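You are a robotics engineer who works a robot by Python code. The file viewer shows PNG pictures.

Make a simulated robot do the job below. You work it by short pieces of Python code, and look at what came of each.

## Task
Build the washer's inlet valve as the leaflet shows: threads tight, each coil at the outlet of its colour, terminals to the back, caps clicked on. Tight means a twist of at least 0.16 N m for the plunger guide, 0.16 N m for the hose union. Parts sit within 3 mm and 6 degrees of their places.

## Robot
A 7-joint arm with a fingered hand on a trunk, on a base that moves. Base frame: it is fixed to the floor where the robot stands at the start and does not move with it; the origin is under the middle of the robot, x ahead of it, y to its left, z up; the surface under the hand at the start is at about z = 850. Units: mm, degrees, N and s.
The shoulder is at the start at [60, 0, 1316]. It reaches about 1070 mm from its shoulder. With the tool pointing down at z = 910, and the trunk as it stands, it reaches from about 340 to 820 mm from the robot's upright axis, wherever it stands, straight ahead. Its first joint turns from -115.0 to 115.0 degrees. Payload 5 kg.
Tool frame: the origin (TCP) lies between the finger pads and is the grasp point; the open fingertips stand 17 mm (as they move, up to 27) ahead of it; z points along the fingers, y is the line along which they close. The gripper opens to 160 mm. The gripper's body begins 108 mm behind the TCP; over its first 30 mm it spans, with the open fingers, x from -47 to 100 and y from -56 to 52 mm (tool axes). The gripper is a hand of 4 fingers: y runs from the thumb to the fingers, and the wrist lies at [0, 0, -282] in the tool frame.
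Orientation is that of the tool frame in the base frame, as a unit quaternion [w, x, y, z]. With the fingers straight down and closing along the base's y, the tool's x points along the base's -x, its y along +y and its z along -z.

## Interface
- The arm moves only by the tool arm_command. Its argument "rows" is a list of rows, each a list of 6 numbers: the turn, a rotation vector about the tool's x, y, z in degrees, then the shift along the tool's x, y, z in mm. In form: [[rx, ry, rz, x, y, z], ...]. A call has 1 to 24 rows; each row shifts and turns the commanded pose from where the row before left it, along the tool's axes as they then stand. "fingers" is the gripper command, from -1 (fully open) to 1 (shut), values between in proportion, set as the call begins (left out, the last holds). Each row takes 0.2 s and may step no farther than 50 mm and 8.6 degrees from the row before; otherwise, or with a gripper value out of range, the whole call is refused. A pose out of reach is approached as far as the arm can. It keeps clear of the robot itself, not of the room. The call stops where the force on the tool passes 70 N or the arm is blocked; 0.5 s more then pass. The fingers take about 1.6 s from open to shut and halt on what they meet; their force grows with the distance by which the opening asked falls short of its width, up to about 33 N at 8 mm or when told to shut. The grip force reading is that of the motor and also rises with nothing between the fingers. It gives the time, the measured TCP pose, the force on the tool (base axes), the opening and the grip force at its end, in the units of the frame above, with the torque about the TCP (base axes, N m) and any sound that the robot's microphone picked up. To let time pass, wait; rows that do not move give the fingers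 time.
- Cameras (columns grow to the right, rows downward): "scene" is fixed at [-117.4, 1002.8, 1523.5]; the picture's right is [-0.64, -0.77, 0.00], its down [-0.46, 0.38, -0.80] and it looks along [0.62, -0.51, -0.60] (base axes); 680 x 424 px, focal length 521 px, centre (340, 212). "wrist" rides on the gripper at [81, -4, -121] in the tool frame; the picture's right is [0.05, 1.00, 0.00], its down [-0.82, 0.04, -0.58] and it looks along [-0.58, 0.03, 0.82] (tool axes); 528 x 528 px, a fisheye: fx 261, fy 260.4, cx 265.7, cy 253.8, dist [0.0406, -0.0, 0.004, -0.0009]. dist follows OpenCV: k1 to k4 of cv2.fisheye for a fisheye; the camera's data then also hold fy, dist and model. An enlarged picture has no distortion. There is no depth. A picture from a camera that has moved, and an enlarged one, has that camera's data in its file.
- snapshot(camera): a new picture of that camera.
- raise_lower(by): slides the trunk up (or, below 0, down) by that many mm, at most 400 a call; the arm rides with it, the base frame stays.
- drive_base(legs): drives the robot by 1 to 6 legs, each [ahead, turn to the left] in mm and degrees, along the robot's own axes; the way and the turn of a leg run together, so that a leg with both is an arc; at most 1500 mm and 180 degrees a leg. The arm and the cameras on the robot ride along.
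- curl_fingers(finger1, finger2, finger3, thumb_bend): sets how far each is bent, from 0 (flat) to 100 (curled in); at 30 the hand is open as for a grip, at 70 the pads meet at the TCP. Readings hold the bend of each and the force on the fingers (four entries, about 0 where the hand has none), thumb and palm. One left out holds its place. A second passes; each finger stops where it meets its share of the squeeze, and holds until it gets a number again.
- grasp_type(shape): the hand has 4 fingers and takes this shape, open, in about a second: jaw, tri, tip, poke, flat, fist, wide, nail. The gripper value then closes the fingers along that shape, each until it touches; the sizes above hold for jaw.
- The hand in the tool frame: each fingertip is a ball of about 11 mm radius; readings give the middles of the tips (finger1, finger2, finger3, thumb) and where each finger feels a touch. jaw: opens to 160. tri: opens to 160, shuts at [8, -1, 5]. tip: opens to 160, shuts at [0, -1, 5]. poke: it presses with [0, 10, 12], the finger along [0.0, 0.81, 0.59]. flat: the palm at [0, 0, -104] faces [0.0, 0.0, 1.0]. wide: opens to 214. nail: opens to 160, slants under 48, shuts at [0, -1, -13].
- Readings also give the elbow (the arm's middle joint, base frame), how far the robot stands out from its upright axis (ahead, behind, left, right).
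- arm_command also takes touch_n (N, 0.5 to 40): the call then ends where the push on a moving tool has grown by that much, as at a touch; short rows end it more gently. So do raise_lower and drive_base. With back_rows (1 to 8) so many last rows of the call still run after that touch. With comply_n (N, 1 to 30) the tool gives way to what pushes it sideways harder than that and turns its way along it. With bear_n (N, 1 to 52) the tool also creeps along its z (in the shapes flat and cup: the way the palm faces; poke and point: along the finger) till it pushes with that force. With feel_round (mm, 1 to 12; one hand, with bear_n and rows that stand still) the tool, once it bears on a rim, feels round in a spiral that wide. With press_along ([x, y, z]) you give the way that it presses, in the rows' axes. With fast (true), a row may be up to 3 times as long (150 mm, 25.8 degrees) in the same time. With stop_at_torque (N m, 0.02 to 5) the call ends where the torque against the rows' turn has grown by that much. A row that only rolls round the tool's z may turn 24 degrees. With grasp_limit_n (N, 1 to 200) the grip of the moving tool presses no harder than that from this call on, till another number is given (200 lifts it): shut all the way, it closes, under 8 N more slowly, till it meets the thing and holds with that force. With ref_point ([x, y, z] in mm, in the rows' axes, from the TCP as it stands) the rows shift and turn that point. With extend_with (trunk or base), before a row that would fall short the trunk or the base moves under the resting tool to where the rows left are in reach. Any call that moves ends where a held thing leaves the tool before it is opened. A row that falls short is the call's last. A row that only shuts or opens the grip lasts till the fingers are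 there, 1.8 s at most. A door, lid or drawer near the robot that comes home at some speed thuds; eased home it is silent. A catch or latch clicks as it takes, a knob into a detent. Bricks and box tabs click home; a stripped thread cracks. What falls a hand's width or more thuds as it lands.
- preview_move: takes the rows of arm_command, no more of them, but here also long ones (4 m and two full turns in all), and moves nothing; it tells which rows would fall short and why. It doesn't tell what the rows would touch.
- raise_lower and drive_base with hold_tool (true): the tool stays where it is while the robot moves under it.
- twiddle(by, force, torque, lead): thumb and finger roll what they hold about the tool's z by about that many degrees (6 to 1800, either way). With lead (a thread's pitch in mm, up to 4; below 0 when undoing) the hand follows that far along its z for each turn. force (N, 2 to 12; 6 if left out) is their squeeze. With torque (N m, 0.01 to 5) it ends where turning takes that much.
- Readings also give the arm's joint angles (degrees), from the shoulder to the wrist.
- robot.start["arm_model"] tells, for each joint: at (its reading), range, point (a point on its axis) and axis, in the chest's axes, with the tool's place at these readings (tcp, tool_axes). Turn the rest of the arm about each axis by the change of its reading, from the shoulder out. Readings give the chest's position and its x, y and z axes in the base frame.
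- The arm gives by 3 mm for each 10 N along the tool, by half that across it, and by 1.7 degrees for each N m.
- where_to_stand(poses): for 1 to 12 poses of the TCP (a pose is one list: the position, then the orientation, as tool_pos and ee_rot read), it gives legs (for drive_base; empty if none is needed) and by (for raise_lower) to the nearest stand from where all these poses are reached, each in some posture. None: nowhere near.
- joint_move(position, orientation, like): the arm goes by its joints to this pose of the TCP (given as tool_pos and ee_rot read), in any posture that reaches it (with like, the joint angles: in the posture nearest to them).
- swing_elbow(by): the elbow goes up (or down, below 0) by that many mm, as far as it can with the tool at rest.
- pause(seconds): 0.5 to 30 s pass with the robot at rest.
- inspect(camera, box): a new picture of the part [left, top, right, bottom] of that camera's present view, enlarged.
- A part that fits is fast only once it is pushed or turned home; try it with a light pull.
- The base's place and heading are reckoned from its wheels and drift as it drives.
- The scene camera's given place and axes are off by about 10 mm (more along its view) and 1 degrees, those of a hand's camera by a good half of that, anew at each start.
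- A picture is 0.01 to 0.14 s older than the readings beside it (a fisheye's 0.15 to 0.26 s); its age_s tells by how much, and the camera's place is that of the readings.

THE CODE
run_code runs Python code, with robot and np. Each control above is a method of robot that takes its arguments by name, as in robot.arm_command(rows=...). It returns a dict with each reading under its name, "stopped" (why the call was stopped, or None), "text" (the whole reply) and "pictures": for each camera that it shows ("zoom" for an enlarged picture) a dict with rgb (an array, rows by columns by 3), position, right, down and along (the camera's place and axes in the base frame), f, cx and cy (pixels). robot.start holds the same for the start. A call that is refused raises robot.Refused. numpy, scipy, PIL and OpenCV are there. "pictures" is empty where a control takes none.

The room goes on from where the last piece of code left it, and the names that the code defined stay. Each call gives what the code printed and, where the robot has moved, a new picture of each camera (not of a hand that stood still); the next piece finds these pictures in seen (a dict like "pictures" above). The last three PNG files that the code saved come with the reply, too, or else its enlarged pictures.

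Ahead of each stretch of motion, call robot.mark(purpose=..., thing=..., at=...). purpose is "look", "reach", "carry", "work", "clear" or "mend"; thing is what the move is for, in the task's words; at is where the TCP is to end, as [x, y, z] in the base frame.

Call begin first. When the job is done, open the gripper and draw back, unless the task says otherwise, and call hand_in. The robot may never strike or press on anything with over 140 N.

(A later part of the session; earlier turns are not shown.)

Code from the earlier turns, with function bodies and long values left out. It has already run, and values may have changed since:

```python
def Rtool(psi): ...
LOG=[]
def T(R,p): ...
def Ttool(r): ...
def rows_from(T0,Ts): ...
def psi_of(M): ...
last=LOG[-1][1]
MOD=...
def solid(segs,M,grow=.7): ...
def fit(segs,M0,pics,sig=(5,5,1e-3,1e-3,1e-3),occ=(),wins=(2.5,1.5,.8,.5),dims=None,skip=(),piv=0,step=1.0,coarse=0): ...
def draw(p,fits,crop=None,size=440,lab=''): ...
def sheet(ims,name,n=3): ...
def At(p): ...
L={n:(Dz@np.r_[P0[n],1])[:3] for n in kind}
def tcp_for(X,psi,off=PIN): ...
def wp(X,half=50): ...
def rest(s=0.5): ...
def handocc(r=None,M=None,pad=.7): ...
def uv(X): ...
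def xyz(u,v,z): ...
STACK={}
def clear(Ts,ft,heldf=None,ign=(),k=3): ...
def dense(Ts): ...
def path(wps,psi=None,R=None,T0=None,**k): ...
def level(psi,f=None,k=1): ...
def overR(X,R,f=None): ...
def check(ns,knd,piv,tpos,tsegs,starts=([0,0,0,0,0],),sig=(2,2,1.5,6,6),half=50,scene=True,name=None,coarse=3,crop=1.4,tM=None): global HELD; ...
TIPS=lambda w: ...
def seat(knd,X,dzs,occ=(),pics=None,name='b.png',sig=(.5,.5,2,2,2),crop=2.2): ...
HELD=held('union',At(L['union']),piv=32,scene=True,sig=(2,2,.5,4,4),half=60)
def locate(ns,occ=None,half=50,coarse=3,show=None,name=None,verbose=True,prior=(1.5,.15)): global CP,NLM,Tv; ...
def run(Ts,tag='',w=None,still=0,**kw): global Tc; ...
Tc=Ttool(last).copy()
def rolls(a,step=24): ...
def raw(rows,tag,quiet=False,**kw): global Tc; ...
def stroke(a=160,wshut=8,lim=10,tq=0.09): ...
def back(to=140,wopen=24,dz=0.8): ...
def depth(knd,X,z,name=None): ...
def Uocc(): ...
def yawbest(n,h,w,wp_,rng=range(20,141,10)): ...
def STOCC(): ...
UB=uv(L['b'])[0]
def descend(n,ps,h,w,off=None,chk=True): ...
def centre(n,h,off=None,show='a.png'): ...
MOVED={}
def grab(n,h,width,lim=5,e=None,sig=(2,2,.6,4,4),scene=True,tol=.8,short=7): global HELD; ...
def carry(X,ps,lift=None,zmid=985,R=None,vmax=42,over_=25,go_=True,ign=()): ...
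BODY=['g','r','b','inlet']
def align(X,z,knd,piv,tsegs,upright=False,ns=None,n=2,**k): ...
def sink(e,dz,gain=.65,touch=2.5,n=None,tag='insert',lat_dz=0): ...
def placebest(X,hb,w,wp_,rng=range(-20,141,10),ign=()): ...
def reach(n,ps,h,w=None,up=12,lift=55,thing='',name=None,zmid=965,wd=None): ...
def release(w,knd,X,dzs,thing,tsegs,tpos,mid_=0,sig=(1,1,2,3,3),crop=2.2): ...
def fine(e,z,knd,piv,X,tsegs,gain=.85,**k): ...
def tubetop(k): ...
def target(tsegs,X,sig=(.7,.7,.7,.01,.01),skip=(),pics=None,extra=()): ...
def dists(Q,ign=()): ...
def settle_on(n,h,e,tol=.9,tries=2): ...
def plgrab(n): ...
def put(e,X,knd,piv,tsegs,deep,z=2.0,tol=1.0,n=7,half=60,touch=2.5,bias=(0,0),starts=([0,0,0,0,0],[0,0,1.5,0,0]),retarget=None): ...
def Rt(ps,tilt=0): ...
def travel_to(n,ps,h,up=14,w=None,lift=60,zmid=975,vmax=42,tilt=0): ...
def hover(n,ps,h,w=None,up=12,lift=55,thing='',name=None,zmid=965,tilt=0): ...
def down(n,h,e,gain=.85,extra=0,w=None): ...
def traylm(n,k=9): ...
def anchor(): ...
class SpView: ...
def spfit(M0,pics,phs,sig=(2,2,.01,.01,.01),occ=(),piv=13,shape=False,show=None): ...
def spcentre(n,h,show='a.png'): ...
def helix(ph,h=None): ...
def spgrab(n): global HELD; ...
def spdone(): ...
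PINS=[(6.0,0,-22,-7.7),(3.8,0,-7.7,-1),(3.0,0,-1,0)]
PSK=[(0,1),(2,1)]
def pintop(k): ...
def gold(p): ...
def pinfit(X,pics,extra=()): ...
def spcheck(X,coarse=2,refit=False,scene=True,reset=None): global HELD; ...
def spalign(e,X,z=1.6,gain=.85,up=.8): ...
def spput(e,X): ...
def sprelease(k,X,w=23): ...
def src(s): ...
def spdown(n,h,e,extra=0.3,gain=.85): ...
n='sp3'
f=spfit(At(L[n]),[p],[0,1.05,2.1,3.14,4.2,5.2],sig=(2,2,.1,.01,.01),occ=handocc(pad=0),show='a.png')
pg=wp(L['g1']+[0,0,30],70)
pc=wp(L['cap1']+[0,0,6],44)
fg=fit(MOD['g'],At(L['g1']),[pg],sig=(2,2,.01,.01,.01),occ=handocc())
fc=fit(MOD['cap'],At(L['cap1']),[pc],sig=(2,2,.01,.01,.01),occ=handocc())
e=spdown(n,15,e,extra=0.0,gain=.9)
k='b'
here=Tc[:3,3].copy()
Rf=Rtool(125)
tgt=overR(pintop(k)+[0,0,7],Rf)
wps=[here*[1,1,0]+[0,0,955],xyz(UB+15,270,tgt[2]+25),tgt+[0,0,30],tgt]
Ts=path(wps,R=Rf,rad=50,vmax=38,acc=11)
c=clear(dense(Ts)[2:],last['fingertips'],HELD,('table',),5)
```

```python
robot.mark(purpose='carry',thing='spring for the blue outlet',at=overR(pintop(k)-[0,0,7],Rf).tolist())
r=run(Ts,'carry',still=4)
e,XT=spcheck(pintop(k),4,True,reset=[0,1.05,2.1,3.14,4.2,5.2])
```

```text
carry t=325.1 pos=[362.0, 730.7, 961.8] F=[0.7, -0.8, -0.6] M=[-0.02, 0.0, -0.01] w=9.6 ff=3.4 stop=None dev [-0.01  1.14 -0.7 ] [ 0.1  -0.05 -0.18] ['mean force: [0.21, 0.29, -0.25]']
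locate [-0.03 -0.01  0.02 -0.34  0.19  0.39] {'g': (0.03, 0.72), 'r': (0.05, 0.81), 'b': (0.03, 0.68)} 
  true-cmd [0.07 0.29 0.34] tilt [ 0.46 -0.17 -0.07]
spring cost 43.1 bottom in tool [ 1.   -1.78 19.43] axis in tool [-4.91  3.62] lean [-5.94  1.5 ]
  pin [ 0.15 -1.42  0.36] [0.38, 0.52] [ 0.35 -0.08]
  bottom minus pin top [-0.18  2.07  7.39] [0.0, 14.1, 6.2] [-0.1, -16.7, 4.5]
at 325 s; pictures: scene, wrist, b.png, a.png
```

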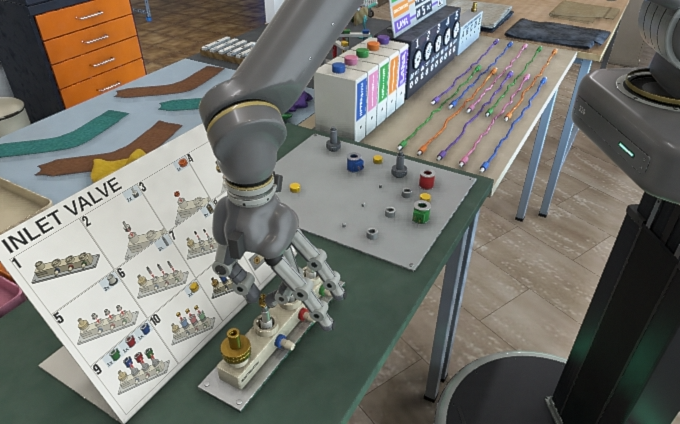

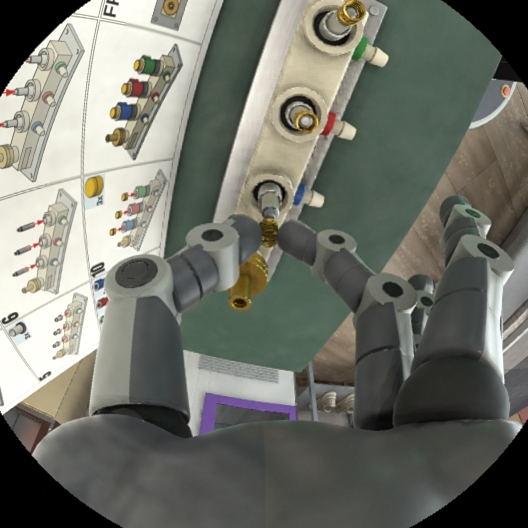

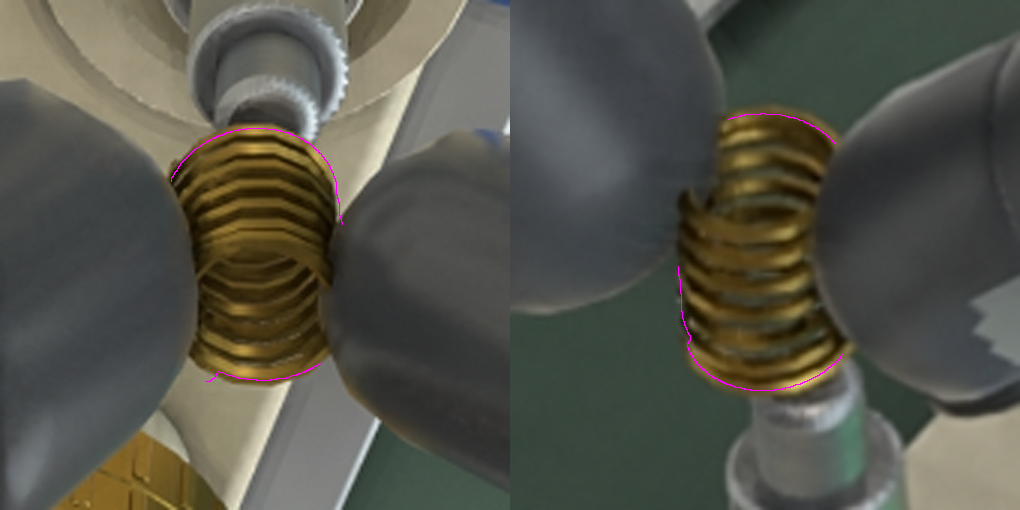

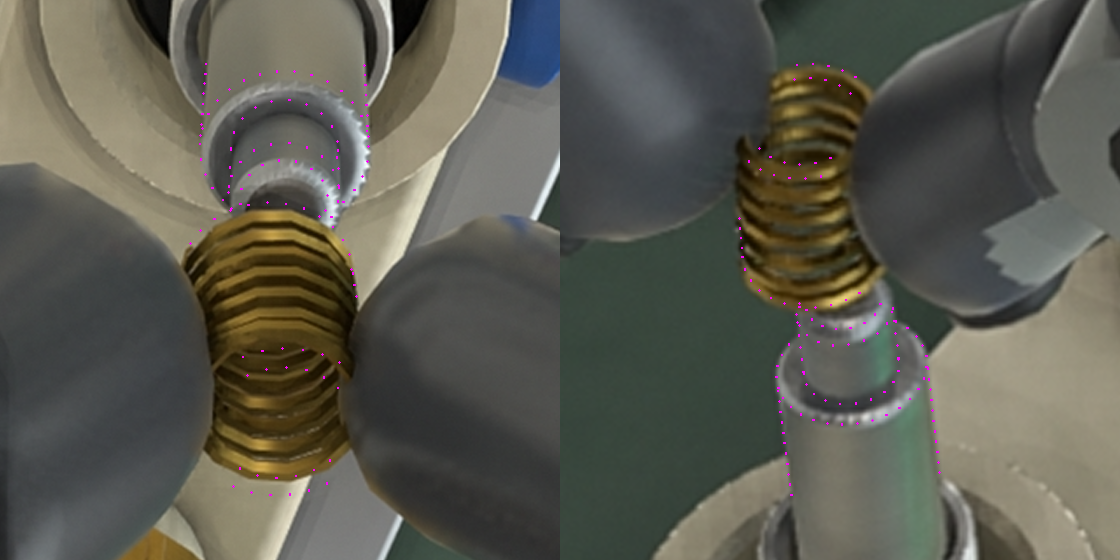

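```python
pics=HELD['pics'];ex=[solid(MOD['sp'],HELD['M'],.8)]
out=[]
for dx in(-.7,0,.7):
  for dy in(-1,-.3,.4):
    X0=pintop(k)+[dx,dy,1.25]
    f=fit(PINS,At(X0),pics,sig=(1.5,1.5,.3,1.5,1.5),occ=handocc()+ex,wins=(.8,.5,.35),skip=PSK);out.append((sum(f['q']),f));print(f['p']-pintop(k),f['q'],np.degrees(f['M'][:2,2]))
f=max(out,key=lambda b:b[0])[1];XT=f['p']
exd=dict(segs=PINS,M=f['M'],occ=handocc()+[solid(MOD['sp'],HELD['M'],.2)],skip=PSK)
sheet([draw(p,[HELD,exd],crop=1.3,size=560) for p in pics],'a.png')
print(HELD['p']-XT)
```

```text
[-0.55 -0.97  1.32] [0.43, 0.56] [-0.19  0.14]
[-0.43 -0.89  1.33] [0.53, 0.45] [-0.17  0.61]
[-0.8   0.26  1.28] [0.27, 0.23] [0.72 0.66]
[-0.37 -0.97  1.32] [0.56, 0.51] [-0.13  0.49]
[-0.38 -0.57  1.37] [0.52, 0.15] [0.48 0.64]
[0.02 0.28 1.22] [0.27, 0.15] [-0.02 -0.11]
[ 0.22 -1.31  1.39] [0.45, 0.54] [0.75 0.07]
[ 0.62 -0.29  1.29] [0.25, 0.12] [-0.18 -0.14]
[0.69 0.5  1.33] [0.23, 0.13] [-0.17  0.  ]
[0.34 1.62 6.43]
at 325 s; pictures: a.png
```

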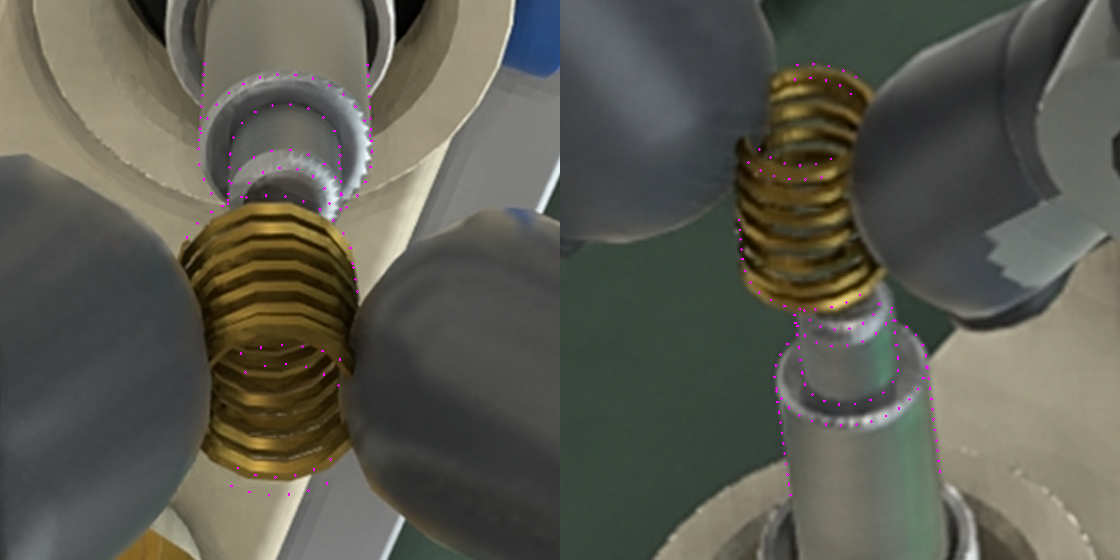

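```python
e=spalign(HELD['p']-XT,XT)
```

```text
align t=326.4 pos=[363.9, 729.1, 957.4] F=[0.8, 1.1, -0.1] M=[0.02, -0.02, -0.01] w=9.6 ff=3.4 stop=None dev [ 0.57  1.36 -0.37] [-0.24  0.05  0.13] ['mean force: [-0.12, 0.07, 0.15]']
locate [-0.03  0.   -0.03 -0.5  -0.47  0.08] {'g': (0.02, 0.72), 'r': (0.03, 0.75), 'b': (0.01, 0.63)} 
  true-cmd [0.77 0.15 1.03] tilt [1.17 4.62 0.11]
spring cost 37.4 bottom in tool [ 0.49 -1.56 19.35] axis in tool [-0.16  2.05] lean [ 2.84 -2.2 ]
  bottom minus pin top [0.27 0.19 2.43] [0.0, 14.1, 6.2] [-0.1, -16.7, 4.5]
at 326 s; pictures: scene, wrist, b.png, a.png
```

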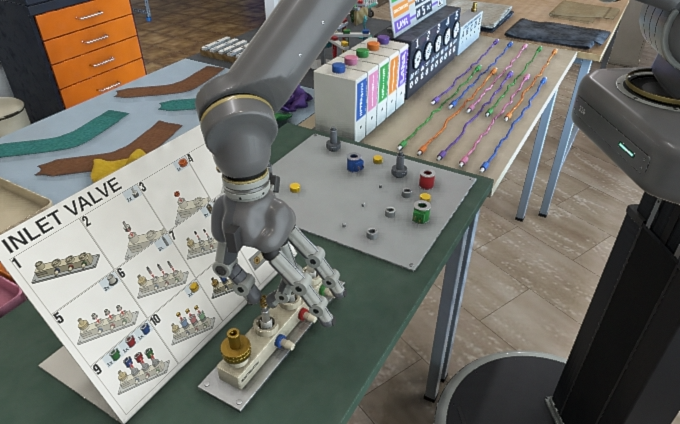

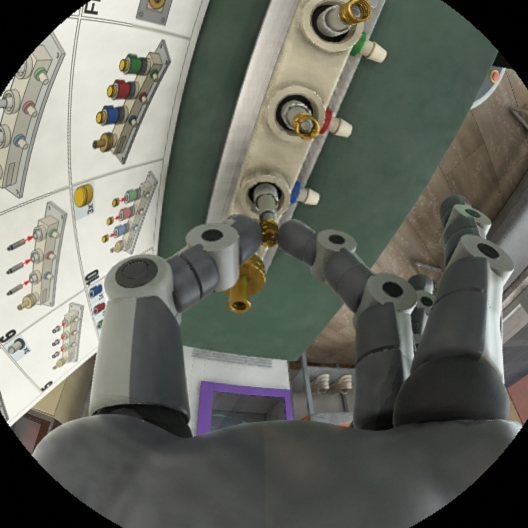

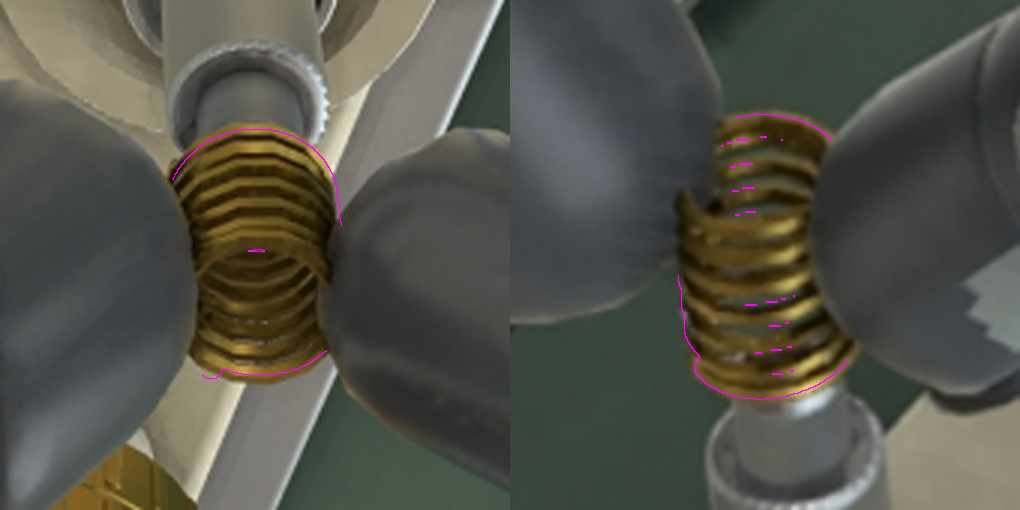

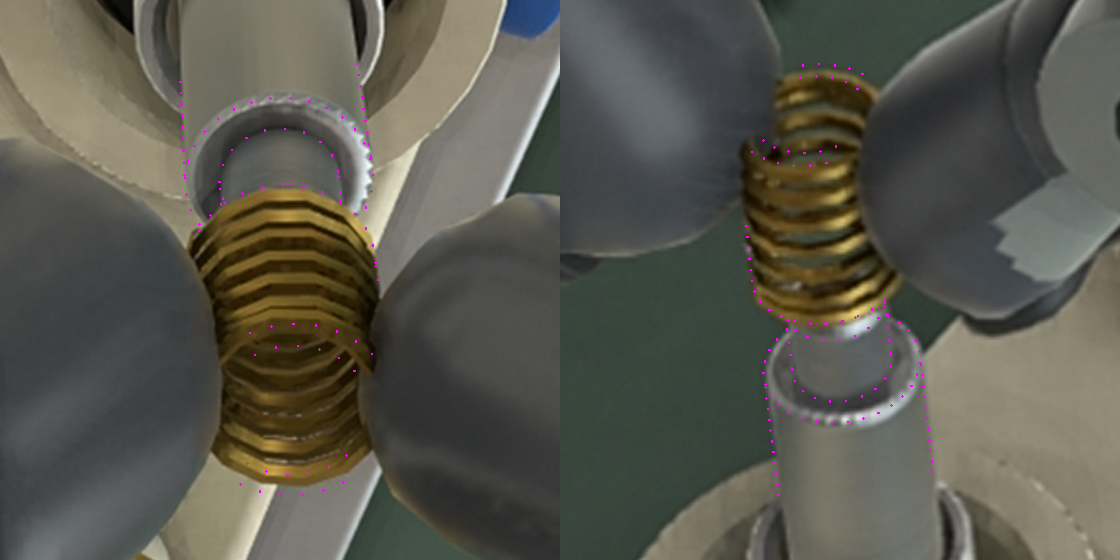

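```python
sink(e,e[2]+7.8,gain=.6,n=4,touch=2);rest(.6);e=spcheck(XT)[0]
```

```text
insert t=328.1 pos=[362.7, 729.6, 948.6] F=[-0.3, -0.5, 1.2] M=[-0.04, -0.02, -0.03] w=9.0 ff=3.3 stop=stopped in row 4: the force on the tool changed by as much as was asked; the commanded pose now lies on the row's line, as far along as the tool got dev [-0.47  1.98 -0.37] [-0.24  0.05 -0.03] []
rest t=328.7 pos=[362.7, 729.6, 948.7] F=[-0.6, 0.0, 1.7] M=[-0.02, -0.01, 0.01] w=9.0 ff=2.9 stop=None
locate [-0.03 -0.01  0.05  0.26 -0.41 -0.26] {'g': (0.02, 0.66), 'r': (0.03, 0.77), 'b': (0.02, 0.61)} 
  true-cmd [-0.72  0.78  0.07] tilt [1.18 4.59 0.07]
spring cost 16.0 bottom in tool [ 1.27 -1.49 19.12] axis in tool [-2.28  6.31] lean [-1.9  -2.91]
  bottom minus pin top [-0.97  0.02 -7.15] [0.6, 14.8, 6.3] [0.3, -16.4, 3.6]
at 329 s; pictures: scene, wrist, b.png, a.png
```

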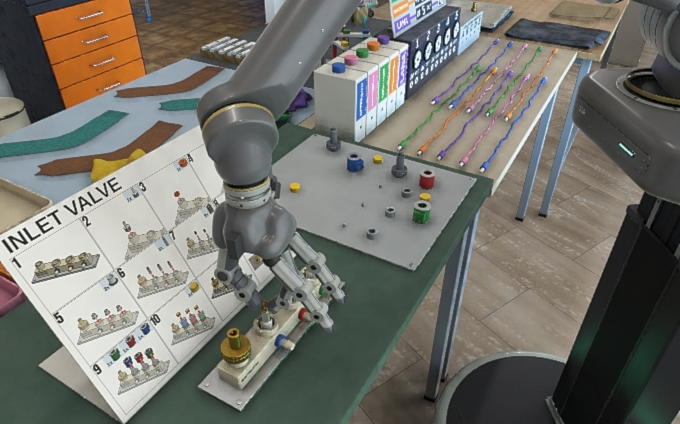

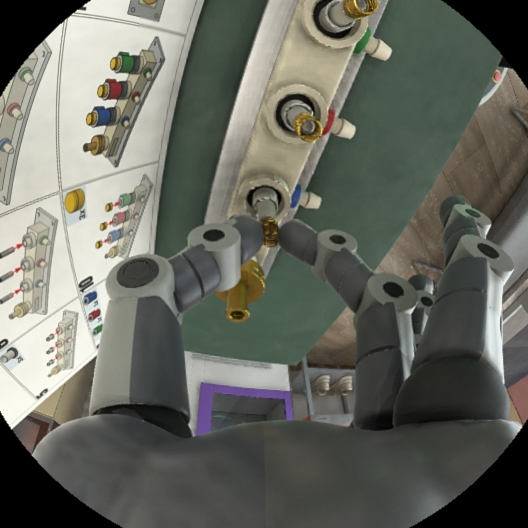

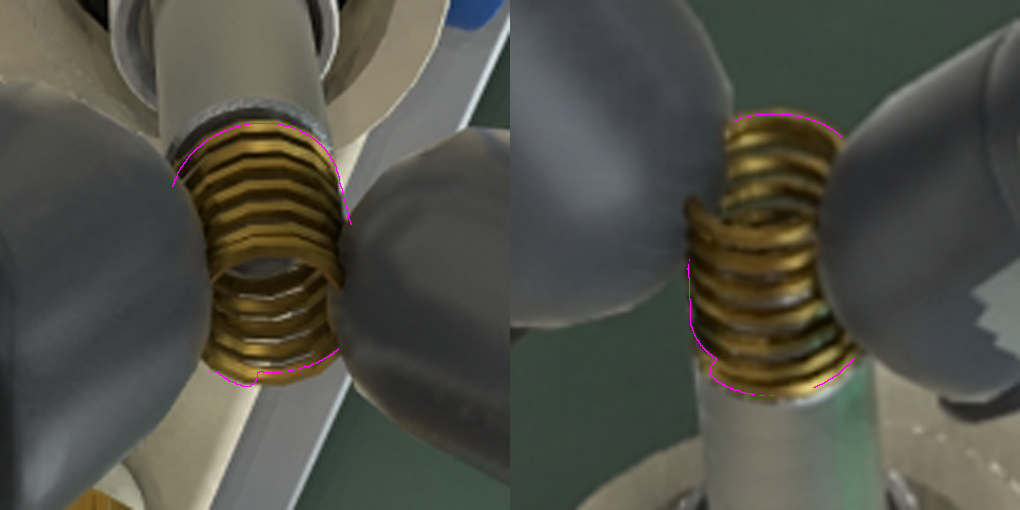

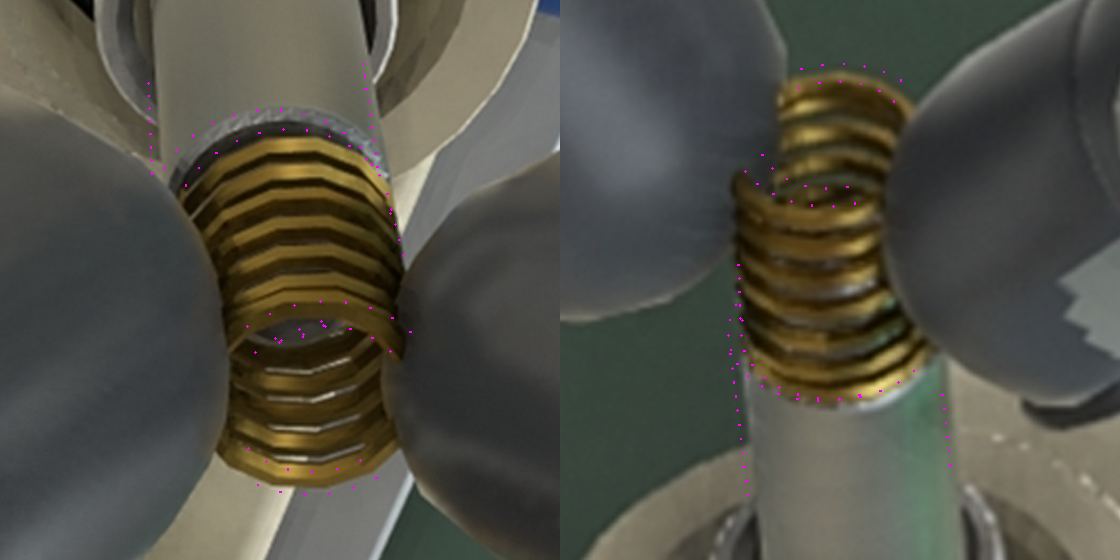

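```python
sprelease(k,XT)
for g in('g1','g2','g3'):
    yawbest(g,48,32,15,rng=range(-20,131,10))
```

```text
open t=330.4 pos=[362.7, 729.7, 948.3] F=[0.2, -0.9, 0.4] M=[0.0, 0.01, -0.01] w=22.7 ff=0.0 stop=None dev [-0.47  2.08 -0.67] [-0.24  0.05 -0.03] ['mean force: [-0.07, 0.33, 0.56]']
spring seat [-0.63 -0.01 -7.36] lean [-0.31 -1.55] 32.8
g1 -20:35(cap1) -10:38(cap1) 0:33(leaflet) 10:26(leaflet) 20:28(leaflet) 30:30(leaflet) 40:26(leaflet) 50:30(leaflet) 60:38(leaflet) 70:42(cap1) 80:39(cap1) 90:36(cap1) 100:33(cap1) 110:32(cap1) 120:31(cap1) 130:30(cap1)
g2 -20:-2(boxes) -10:-8(boxes) 0:-11(boxes) 10:-13(boxes) 20:-13(boxes) 30:-13(boxes) 40:-11(boxes) 50:-8(boxes) 60:-2(boxes) 70:-3(boxes) 80:-14(boxes) 90:-18(boxes) 100:-18(boxes) 110:-18(boxes) 120:-18(boxes) 130:-18(boxes)
g3 -20:10(blue) -10:21(blue) 0:35(blue) 10:44(peg2) 20:40(peg2) 30:40(peg2) 40:33(cap2) 50:27(cap2) 60:22(red) 70:12(red) 80:6(red) 90:5(red) 100:10(red) 110:8(red) 120:5(red) 130:7(red)
at 330 s; pictures: scene, wrist, a.png
```

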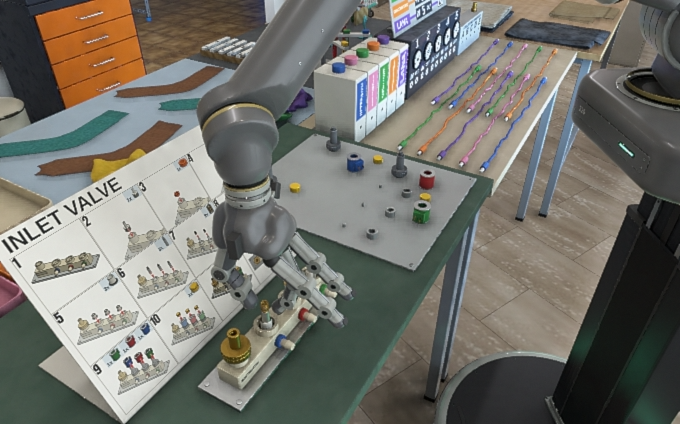

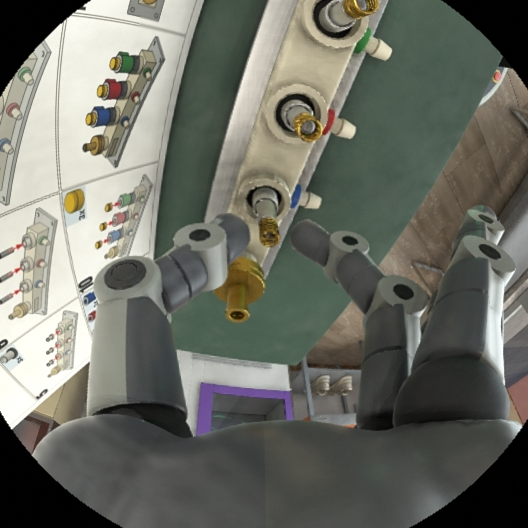

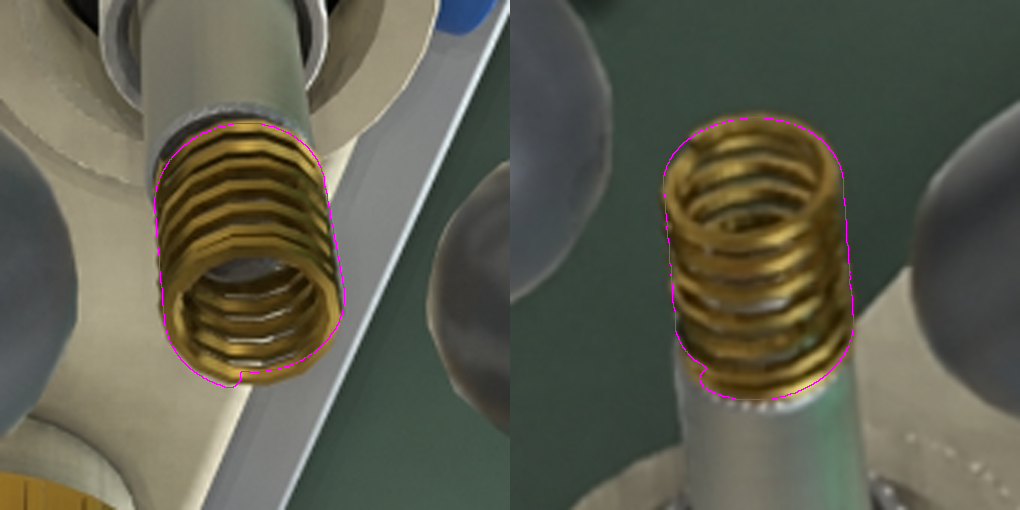

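```python
for t,r in LOG:
    if 60<r['time']<175 and t not in('rest',):
        print(t,round(r['time'],1),'psi',round(psi_of(Ttool(r)),1),'z',r['tool_pos'][2],'M',r['moment'],'F',r['ft_force'],'w',r['gripper_width'],'ff',r['finger_force'],r['finger forces'][:5],'idle',r['fingertips'][0][1:],r['fingertips'][2][1:],(r['stopped'] or '')[:30])
```

```text
to union 61.6 psi 84.7 z 966.4 M [0.04, 0.02, 0.0] F [0.7, 0.4, -1.4] w 31.7 ff 0.1 [0.0, 0.1, 0.0, 0.0, 0.1] idle [124.3, -14.4] [125.2, -14.9] 
 62.5 psi 84.6 z 966.5 M [0.0, -0.01, -0.02] F [-0.3, 0.4, 0.4] w 159.1 ff 0.0 [0.0, 0.1, 0.0, 0.1, 0.0] idle [124.3, -14.4] [125.2, -14.9] 
down 65.8 psi 84.6 z 917.1 M [-0.02, -0.02, 0.0] F [0.2, 0.3, -0.6] w 30.1 ff 0.0 [0.1, 0.0, 0.0, 0.0, 0.1] idle [122.7, -12.7] [120.2, -9.9] 
down 67.5 psi 84.6 z 890.8 M [0.01, 0.0, -0.03] F [0.5, -0.4, -0.6] w 29.1 ff 0.1 [0.1, 0.0, 0.0, 0.0, 0.1] idle [121.9, -12.6] [123.3, -13.1] 
close 69.3 psi 84.6 z 890.3 M [-0.02, 0.02, -0.01] F [-0.2, 0.4, -0.3] w 15.1 ff 7.4 [0.0, 5.2, 0.0, 0.0, 5.2] idle [103.1, 1.4] [108.4, -2.3] 
carry 73.8 psi 120.0 z 955.2 M [-0.02, -0.02, 0.01] F [0.3, 0.4, -1.6] w 15.0 ff 7.7 [0.0, 5.1, 0.0, 0.0, 5.1] idle [107.6, -1.5] [106.3, 0.5] 
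set on 76.1 psi 120.0 z 946.0 M [-0.01, 0.0, 0.02] F [-0.8, -0.3, -0.3] w 14.4 ff 7.8 [0.1, 6.2, 0.1, 0.1, 5.7] idle [107.6, -1.5] [106.3, 0.5] stopped in row 9: the force on
twiddle 118.0 psi -60.7 z 943.1 M [-0.03, 0.0, -0.03] F [-0.2, 0.4, 0.0] w 22.0 ff 0.1 [0.1, 0.1, 0.0, 0.1, 0.0] idle [123.8, -15.1] [124.3, -14.0] 
back 121.3 psi 139.4 z 941.5 M [0.0, -0.02, -0.01] F [-0.4, 0.7, -0.6] w 22.3 ff 0.0 [0.0, 0.1, 0.1, 0.0, 0.1] idle [123.8, -15.1] [123.5, -12.6] 
centre 121.8 psi 139.3 z 942.1 M [-0.02, 0.01, 0.02] F [-0.5, 0.1, -0.2] w 22.3 ff 0.1 [0.0, 0.0, 0.0, 0.0, 0.0] idle [123.8, -15.1] [123.5, -12.6] 
turn 124.7 psi -21.0 z 943.3 M [0.04, 0.03, 0.04] F [-2.3, -0.3, -0.4] w 14.0 ff 10.4 [0.0, 6.8, 0.1, 0.1, 7.5] idle [94.1, 5.1] [105.9, 0.0] 
back 128.0 psi 140.0 z 941.6 M [0.0, -0.02, -0.02] F [0.1, -0.4, 0.7] w 22.2 ff 0.0 [0.0, 0.0, 0.1, 0.0, 0.0] idle [124.3, -14.3] [125.2, -14.9] 
turn 130.9 psi -20.1 z 941.3 M [0.0, 0.03, 0.03] F [-1.7, 0.7, -0.9] w 11.7 ff 10.5 [0.0, 8.5, 0.1, 0.0, 8.2] idle [96.1, 4.2] [94.0, 5.5] 
back 134.2 psi 140.0 z 941.3 M [-0.03, 0.0, 0.03] F [0.3, 0.9, 0.6] w 22.7 ff 0.1 [0.0, 0.0, 0.0, 0.0, 0.0] idle [123.0, -13.1] [116.2, -8.2] 
turn 137.1 psi -20.5 z 941.6 M [0.02, -0.03, 0.04] F [0.2, -2.7, -0.7] w 14.5 ff 10.0 [0.0, 6.1, 0.1, 0.0, 9.7] idle [100.2, 3.2] [99.8, 2.8] 
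back 140.2 psi 140.2 z 940.5 M [0.02, 0.01, 0.01] F [0.3, -1.2, -0.1] w 22.9 ff 0.0 [0.0, 0.1, 0.0, 0.1, 0.1] idle [124.5, -14.1] [125.0, -14.4] 
turn 143.1 psi -20.0 z 942.6 M [0.02, 0.0, 0.07] F [-1.3, 0.4, -0.2] w 13.0 ff 9.8 [0.0, 8.5, 0.0, 0.1, 9.4] idle [93.9, 5.0] [95.1, 4.3] 
back 146.1 psi 140.3 z 940.8 M [0.01, 0.01, -0.01] F [-0.5, -0.3, -0.9] w 24.2 ff 0.1 [0.0, 0.0, 0.0, 0.0, 0.1] idle [125.1, -15.1] [123.1, -14.2] 
turn 148.9 psi -20.4 z 939.5 M [0.01, 0.01, 0.08] F [0.5, -0.3, 0.2] w 14.5 ff 9.7 [0.0, 7.9, 0.0, 0.0, 9.2] idle [94.7, 3.8] [95.1, 4.1] 
to nut 153.1 psi 114.9 z 918.2 M [-0.03, -0.02, -0.03] F [-0.7, 0.0, 0.1] w 55.9 ff 0.1 [0.0, 0.1, 0.0, 0.0, 0.0] idle [124.2, -14.6] [123.8, -15.7] 
grip 154.8 psi 114.8 z 917.6 M [0.05, 0.0, -0.07] F [0.4, 0.5, -0.1] w 36.3 ff 20.5 [0.1, 18.3, 0.0, 0.1, 18.4] idle [98.8, 1.7] [99.4, 1.6] 
tighten 158.0 psi 101.0 z 918.2 M [0.0, 0.03, 0.14] F [1.3, -0.8, -0.4] w 36.2 ff 20.4 [0.1, 17.4, 0.0, 0.0, 18.5] idle [94.2, 5.3] [96.2, 5.8] stopped in row 8: the torque g
tighten 160.6 psi 95.1 z 918.1 M [-0.02, 0.05, 0.2] F [0.3, -0.1, 0.6] w 36.2 ff 20.2 [0.1, 17.9, 0.1, 0.0, 18.7] idle [94.2, 5.3] [96.2, 5.8] stopped in row 5: the torque g
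tighten 162.1 psi 92.8 z 918.1 M [0.0, 0.02, 0.28] F [0.3, -1.1, 1.3] w 36.2 ff 20.4 [0.1, 18.3, 0.1, 0.1, 18.6] idle [94.2, 5.3] [96.2, 5.8] 
open 164.1 psi 92.1 z 918.1 M [-0.01, -0.01, -0.03] F [0.6, -0.2, -0.1] w 53.7 ff 0.0 [0.0, 0.0, 0.0, 0.0, 0.0] idle [124.0, -13.6] [124.0, -13.9] 
travel 168.9 psi 20.0 z 889.2 M [0.01, -0.02, 0.02] F [0.0, -1.0, 0.3] w 53.8 ff 0.1 [0.1, 0.1, 0.1, 0.0, 0.1] idle [124.8, -15.4] [124.5, -15.0] 
down 170.8 psi -4.2 z 876.7 M [0.0, 0.0, 0.0] F [0.2, -0.1, 0.0] w 27.4 ff 0.2 [0.1, 0.1, 0.0, 0.0, 0.0] idle [122.5, -13.4] [123.4, -13.6] 
centre 171.5 psi -4.1 z 876.1 M [-0.04, -0.02, 0.0] F [0.1, -0.3, 0.7] w 27.4 ff 0.0 [0.1, 0.1, 0.0, 0.1, 0.0] idle [122.5, -13.4] [123.4, -13.6] 
close 173.1 psi -4.1 z 876.1 M [0.0, 0.02, 0.01] F [-0.6, -1.0, -0.5] w 13.1 ff 4.6 [0.0, 4.0, 0.0, 0.0, 4.1] idle [111.9, -4.1] [107.8, -2.2]
at 330 s; pictures: none, as the robot has not moved
```

```python
def sweep(k,hb,extra={},rng=range(-20,141,5),wo=27,ws=16):
    old=dict(STACK);STACK.update(extra);ign=(k,'sp_'+k,'pl_'+k,'dia_'+k,'gd_'+k,'body','table')
    res_=[]
    for idle in([124,-14],[116,-8],[108,-2],[100,3],[94,5.3]):
        worst=(99,)
        for w in(wo,ws):
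            ft=[[30]+idle,[0,w/2+10,6],[-30]+idle,[0,-w/2-12,4]]
            for ps in rng:
                M=T(Rtool(ps),tcp_for(L[k]+[0,0,hb],ps));c=clear([M],ft,None,ign,1)[0];worst=min(worst,(c[0],c[1],ps))
        res_.append(worst)
    STACK.clear();STACK.update(old);print(k,hb,res_)
G=lambda k:{'gd_'+k:(MOD['g'],L[k]+[0,0,-7.5])}
for h in(48,51):
    for dz in(-2.5,-7.5):
        sweep('g',h+dz);sweep('r',h+dz,G('g'));sweep('b',h+dz,{**G('g'),**G('r')})
```

```text
g 45.5 [(8.3, 'sp_b', 5), (2.5, 'sp_b', 35), (1.7, 'sp_b', 5), (7.2, 'sp_b', 5), (11.1, 'sp_r', 15)]
r 45.5 [(6.9, 'union', 5), (2.1, 'union', 35), (3.3, 'union', 35), (9.8, 'union', 35), (10.2, 'sp_b', 15)]
b 45.5 [(11.0, 'gd_r', 10), (11.0, 'gd_r', 10), (11.0, 'gd_r', 10), (11.0, 'gd_r', 10), (8.4, 'union', 0)]
g 40.5 [(3.3, 'sp_b', 5), (-2.3, 'sp_b', 35), (-0.5, 'sp_b', 5), (7.0, 'sp_b', 5), (7.9, 'sp_r', 15)]
r 40.5 [(1.9, 'union', 5), (-2.2, 'union', 35), (2.0, 'union', 35), (6.9, 'sp_b', 15), (6.9, 'sp_b', 15)]
b 40.5 [(8.6, 'gd_r', 10), (8.6, 'gd_r', 10), (8.6, 'gd_r', 10), (8.6, 'gd_r', 10), (6.8, 'union', 0)]
g 48.5 [(11.3, 'sp_b', 5), (5.5, 'sp_b', 35), (3.6, 'sp_b', 5), (7.9, 'sp_b', 5), (13.1, 'sp_b', 40)]
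r 48.5 [(9.9, 'union', 5), (4.9, 'union', 35), (4.8, 'union', 35), (10.2, 'union', 35), (12.4, 'sp_b', 15)]
b 48.5 [(12.4, 'gd_r', 10), (12.4, 'gd_r', 10), (12.4, 'gd_r', 10), (12.4, 'gd_r', 10), (9.4, 'union', 0)]
g 43.5 [(6.3, 'sp_b', 5), (0.6, 'sp_b', 35), (0.6, 'sp_b', 5), (7.0, 'sp_b', 5), (9.7, 'sp_r', 25)]
r 43.5 [(4.9, 'union', 5), (0.3, 'union', 35), (2.6, 'union', 35), (8.8, 'sp_b', 15), (8.8, 'sp_b', 15)]
b 43.5 [(10.2, 'union', 15), (10.2, 'union', 15), (10.2, 'union', 15), (10.2, 'union', 15), (7.9, 'union', 0)]
at 330 s; pictures: none, as the robot has not moved
```

```python
n='g1'
Ts,c=travel_to(n,110,48,up=14,w=32,lift=60,zmid=990)
pv=robot.preview_move(rows=rows_from(Tc,Ts));print(pv['text'][:200])
assert pv['text'].startswith('every')
e=hover(n,110,48,w=32,up=14,lift=60,thing='plunger guide for the green outlet',zmid=990)
```

```text
19 rows, clear [(6.9, 'g1'), (15.6, 'sp_b'), (23.9, 'pl_b')]
every row is in reach
fingertips at the last pose, as now bent (base frame): [[638.0, 403.0, 935.0], [721.0, 466.0, 916.0], [614.0, 459.0, 938.0], [765.0, 481.0, 918.0]]
19 rows, clear [(6.9, 'g1'), (15.6, 'sp_b'), (23.9, 'pl_b')]
travel t=335.1 pos=[741.0, 473.8, 924.5] F=[0.2, 0.5, -0.5] M=[-0.01, 0.03, -0.01] w=32.5 ff=0.1 stop=None dev [-0.65  0.81  1.69] [-0.03  0.16  0.11] ['mean force: [0.02, -0.08, 0.12]']
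locate [-0.03  0.02 -0.13  0.14  0.02 -1.22] {'g1': (0.03, 0.65), 'cap1': (0.03, 0.78), 'p1': (0.04, 0.43)} 
  true-cmd [-0.34 -1.34  1.08] tilt [ 0.27 -0.02  0.03]
  hover error [-1.06 -0.74 15.09] world [  0.34   1.32 -15.09]
at 335 s; pictures: scene, wrist, 1195_zoom.png, 1196_zoom.png, 1197_zoom.png
```

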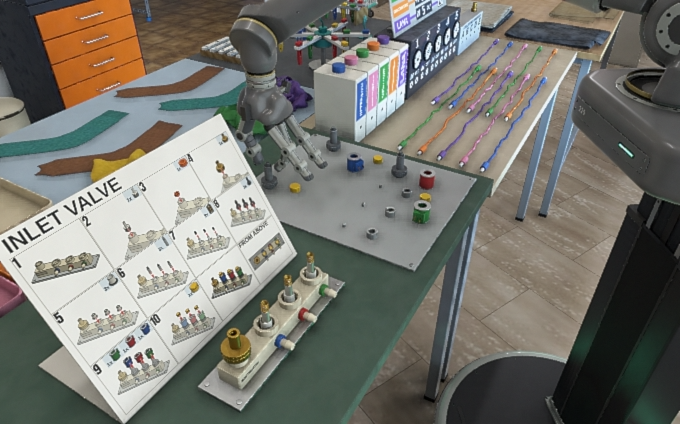

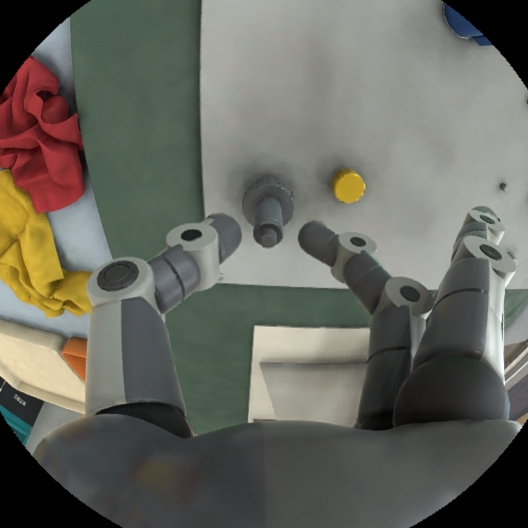

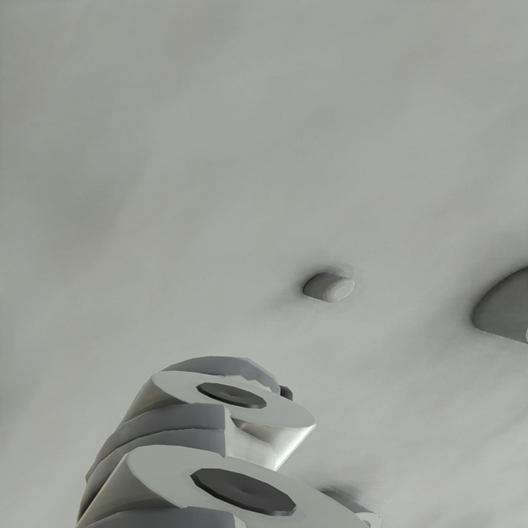

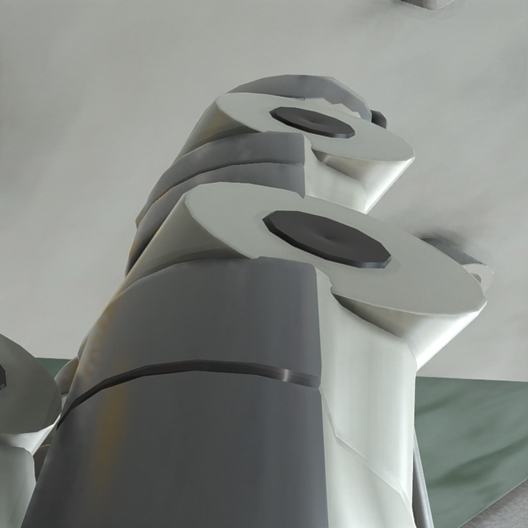

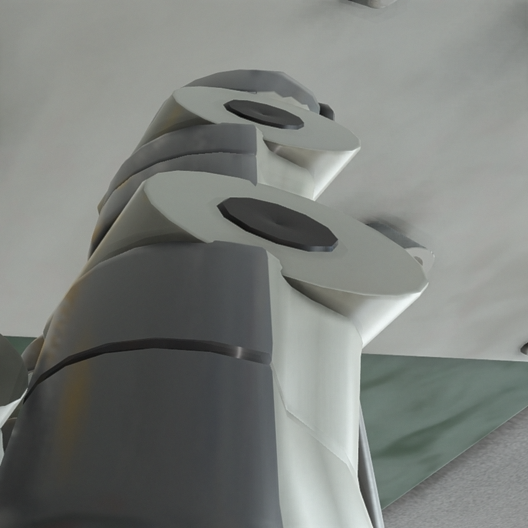

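```python
e=down(n,48,e)
```

```text
down t=336.8 pos=[741.9, 474.0, 907.0] F=[0.4, -0.4, -0.4] M=[-0.01, 0.0, -0.02] w=32.5 ff=0.1 stop=None dev [-0.04 -0.11 -0.73] [-0.03  0.16  0.11] ['mean force: [0.08, -0.22, -0.05]']
  landmarks 3 map error [-0.01 -0.14] [0.6] grasp point minus pinch [-0.2  -0.13 -1.59] pinch [-0.1  -1.45  5.6 ]
at 337 s; pictures: scene, wrist, a.png
```

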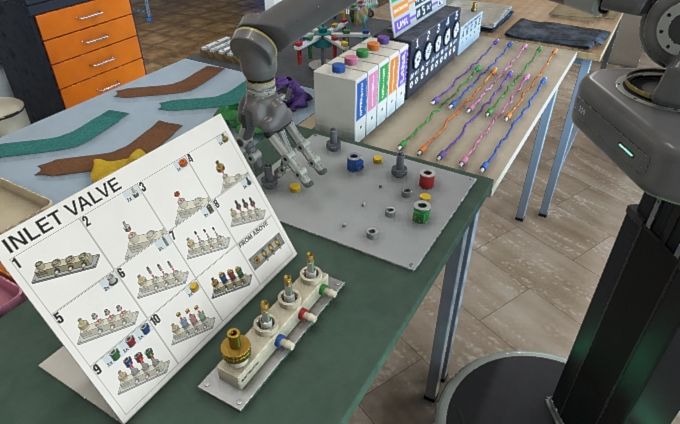

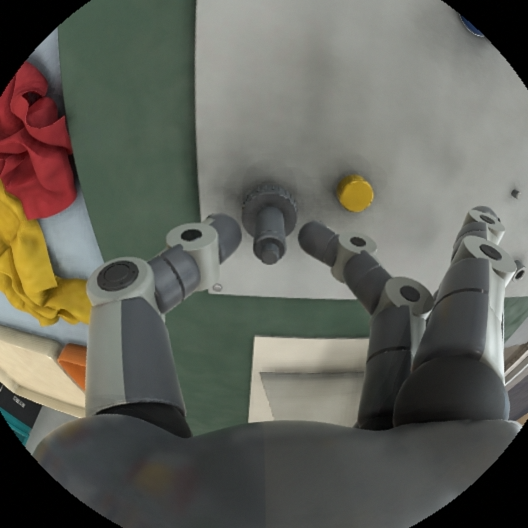

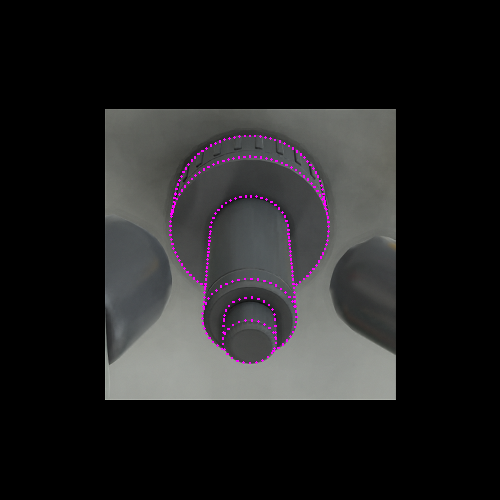

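```python
H=grab(n,46.4,18.3,lim=8)
k='g'
def gpath(k,ps,z=52,over_=20,vmax=38,via=None):
    here=Tc[:3,3].copy();Rf=level(ps,k=.8);tgt=overR(L[k]+[0,0,z],Rf)
    wps=[here*[1,1,0]+[0,0,here[2]+70]]+(via or [])
    if uv(here)[0]>640 and via is None: wps.append(xyz(UB+15,270,tgt[2]+15))
    wps+=[tgt+[0,0,over_],tgt]
    Ts=path(wps,R=Rf,rad=50,vmax=vmax,acc=11)
    c=clear(dense(Ts)[2:],last['fingertips'],HELD,('table',),5);print(len(Ts),c,robot.preview_move(rows=rows_from(Tc,Ts)[:24])['text'][:100]);return Ts
Ts=gpath(k,125)
```

```text
close t=338.9 pos=[742.0, 474.0, 906.9] F=[-1.1, -0.7, 0.5] M=[0.02, 0.01, 0.02] w=16.8 ff=4.9 stop=None dev [ 0.06 -0.11 -0.83] [-0.03  0.16  0.11] ['mean force: [-0.08, -0.02, -0.05]']
   [[30.4, 102.9, -0.4], [0.0, 16.7, 6.3], [-29.8, 104.9, -0.1], [0.0, -20.8, 4.0]] [0.0, 3.4, 0.0, 0.1, 3.3, 0.1] [None, [-2.3, 7.6, 5.8], None, [-0.7, -9.6, 4.3]]
g [0.58, 0.35] bottom in tool [-0.93 -2.05 51.17] axis in tool [-0.05  0.68] lean [-0.87 -0.24]
17 [(9.5, 'sp_g'), (19.4, 'pl_g'), (35.7, 'cap1'), (43.7, 'sp_r'), (44.4, 'dia_g')] every row is in reach
fingertips at the last pose, as now bent (base frame): [[342.0, 524.0, 1005.0]
at 339 s; pictures: scene, wrist, b.png
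```

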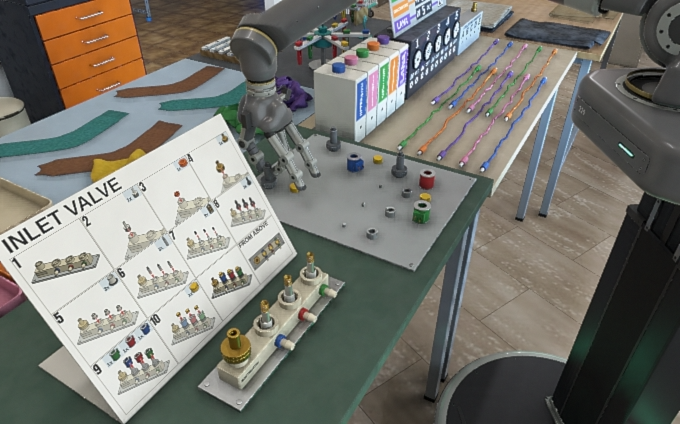

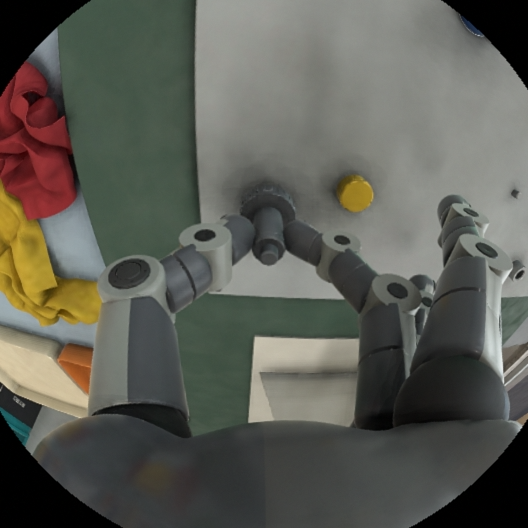

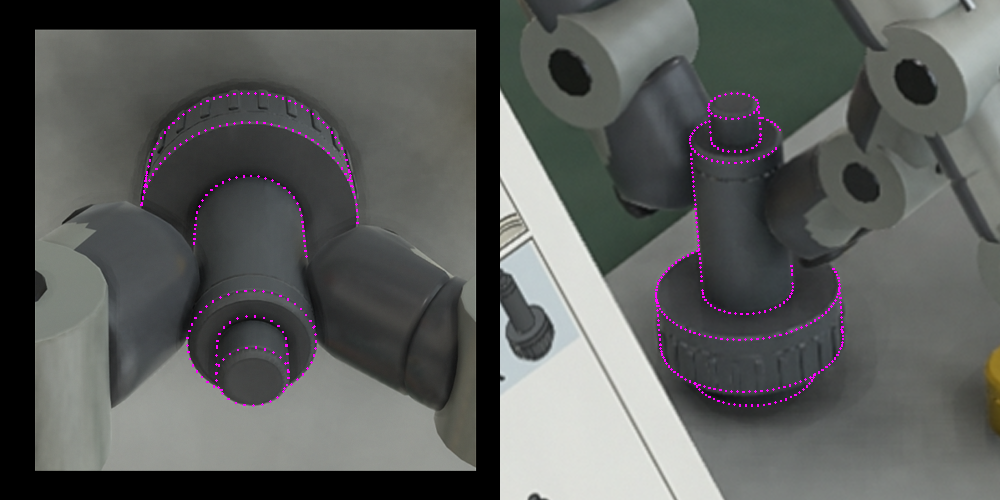

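```python
robot.mark(purpose='carry',thing='plunger guide for the green outlet',at=overR(L[k]+[0,0,-2.5],Rtool(125)).tolist())
r=run(Ts,'carry',w=9,still=4)
TST=[(8.68,6.6,-1,7.7),(6.0,0,7.7,28.1),(5.9,4.3,28.1,44.4)]
e=check(BODY,'g',46,L[k],TST,half=60,coarse=4,crop=1.3)
```

```text
carry t=343.3 pos=[410.7, 606.7, 1004.6] F=[-0.5, 0.2, -0.5] M=[0.01, 0.0, -0.03] w=14.6 ff=7.8 stop=None dev [2.65 1.28 0.35] [-0.13  0.    0.08] ['mean force: [0.12, 0.11, 0.03]']
locate [ 0.03  0.03 -0.05 -0.79 -0.28 -0.92] {'g': (0.04, 0.64), 'b': (0.14, 0.31), 'inlet': (0.4, 0.32)} 
  true-cmd [ 1.18 -0.33  1.01] tilt [ 0.08  0.46 -0.07]
g [0.55, 0.32] bottom in tool [-1.27 -2.75 51.18] axis in tool [-0.02  1.71] lean [-0.96 -1.04]
  bottom minus target [ 1.57  0.66 53.01] tips [0.7, 15.8, 5.4] [-0.4, -20.3, 3.8]
at 343 s; pictures: scene, wrist, a.png
```

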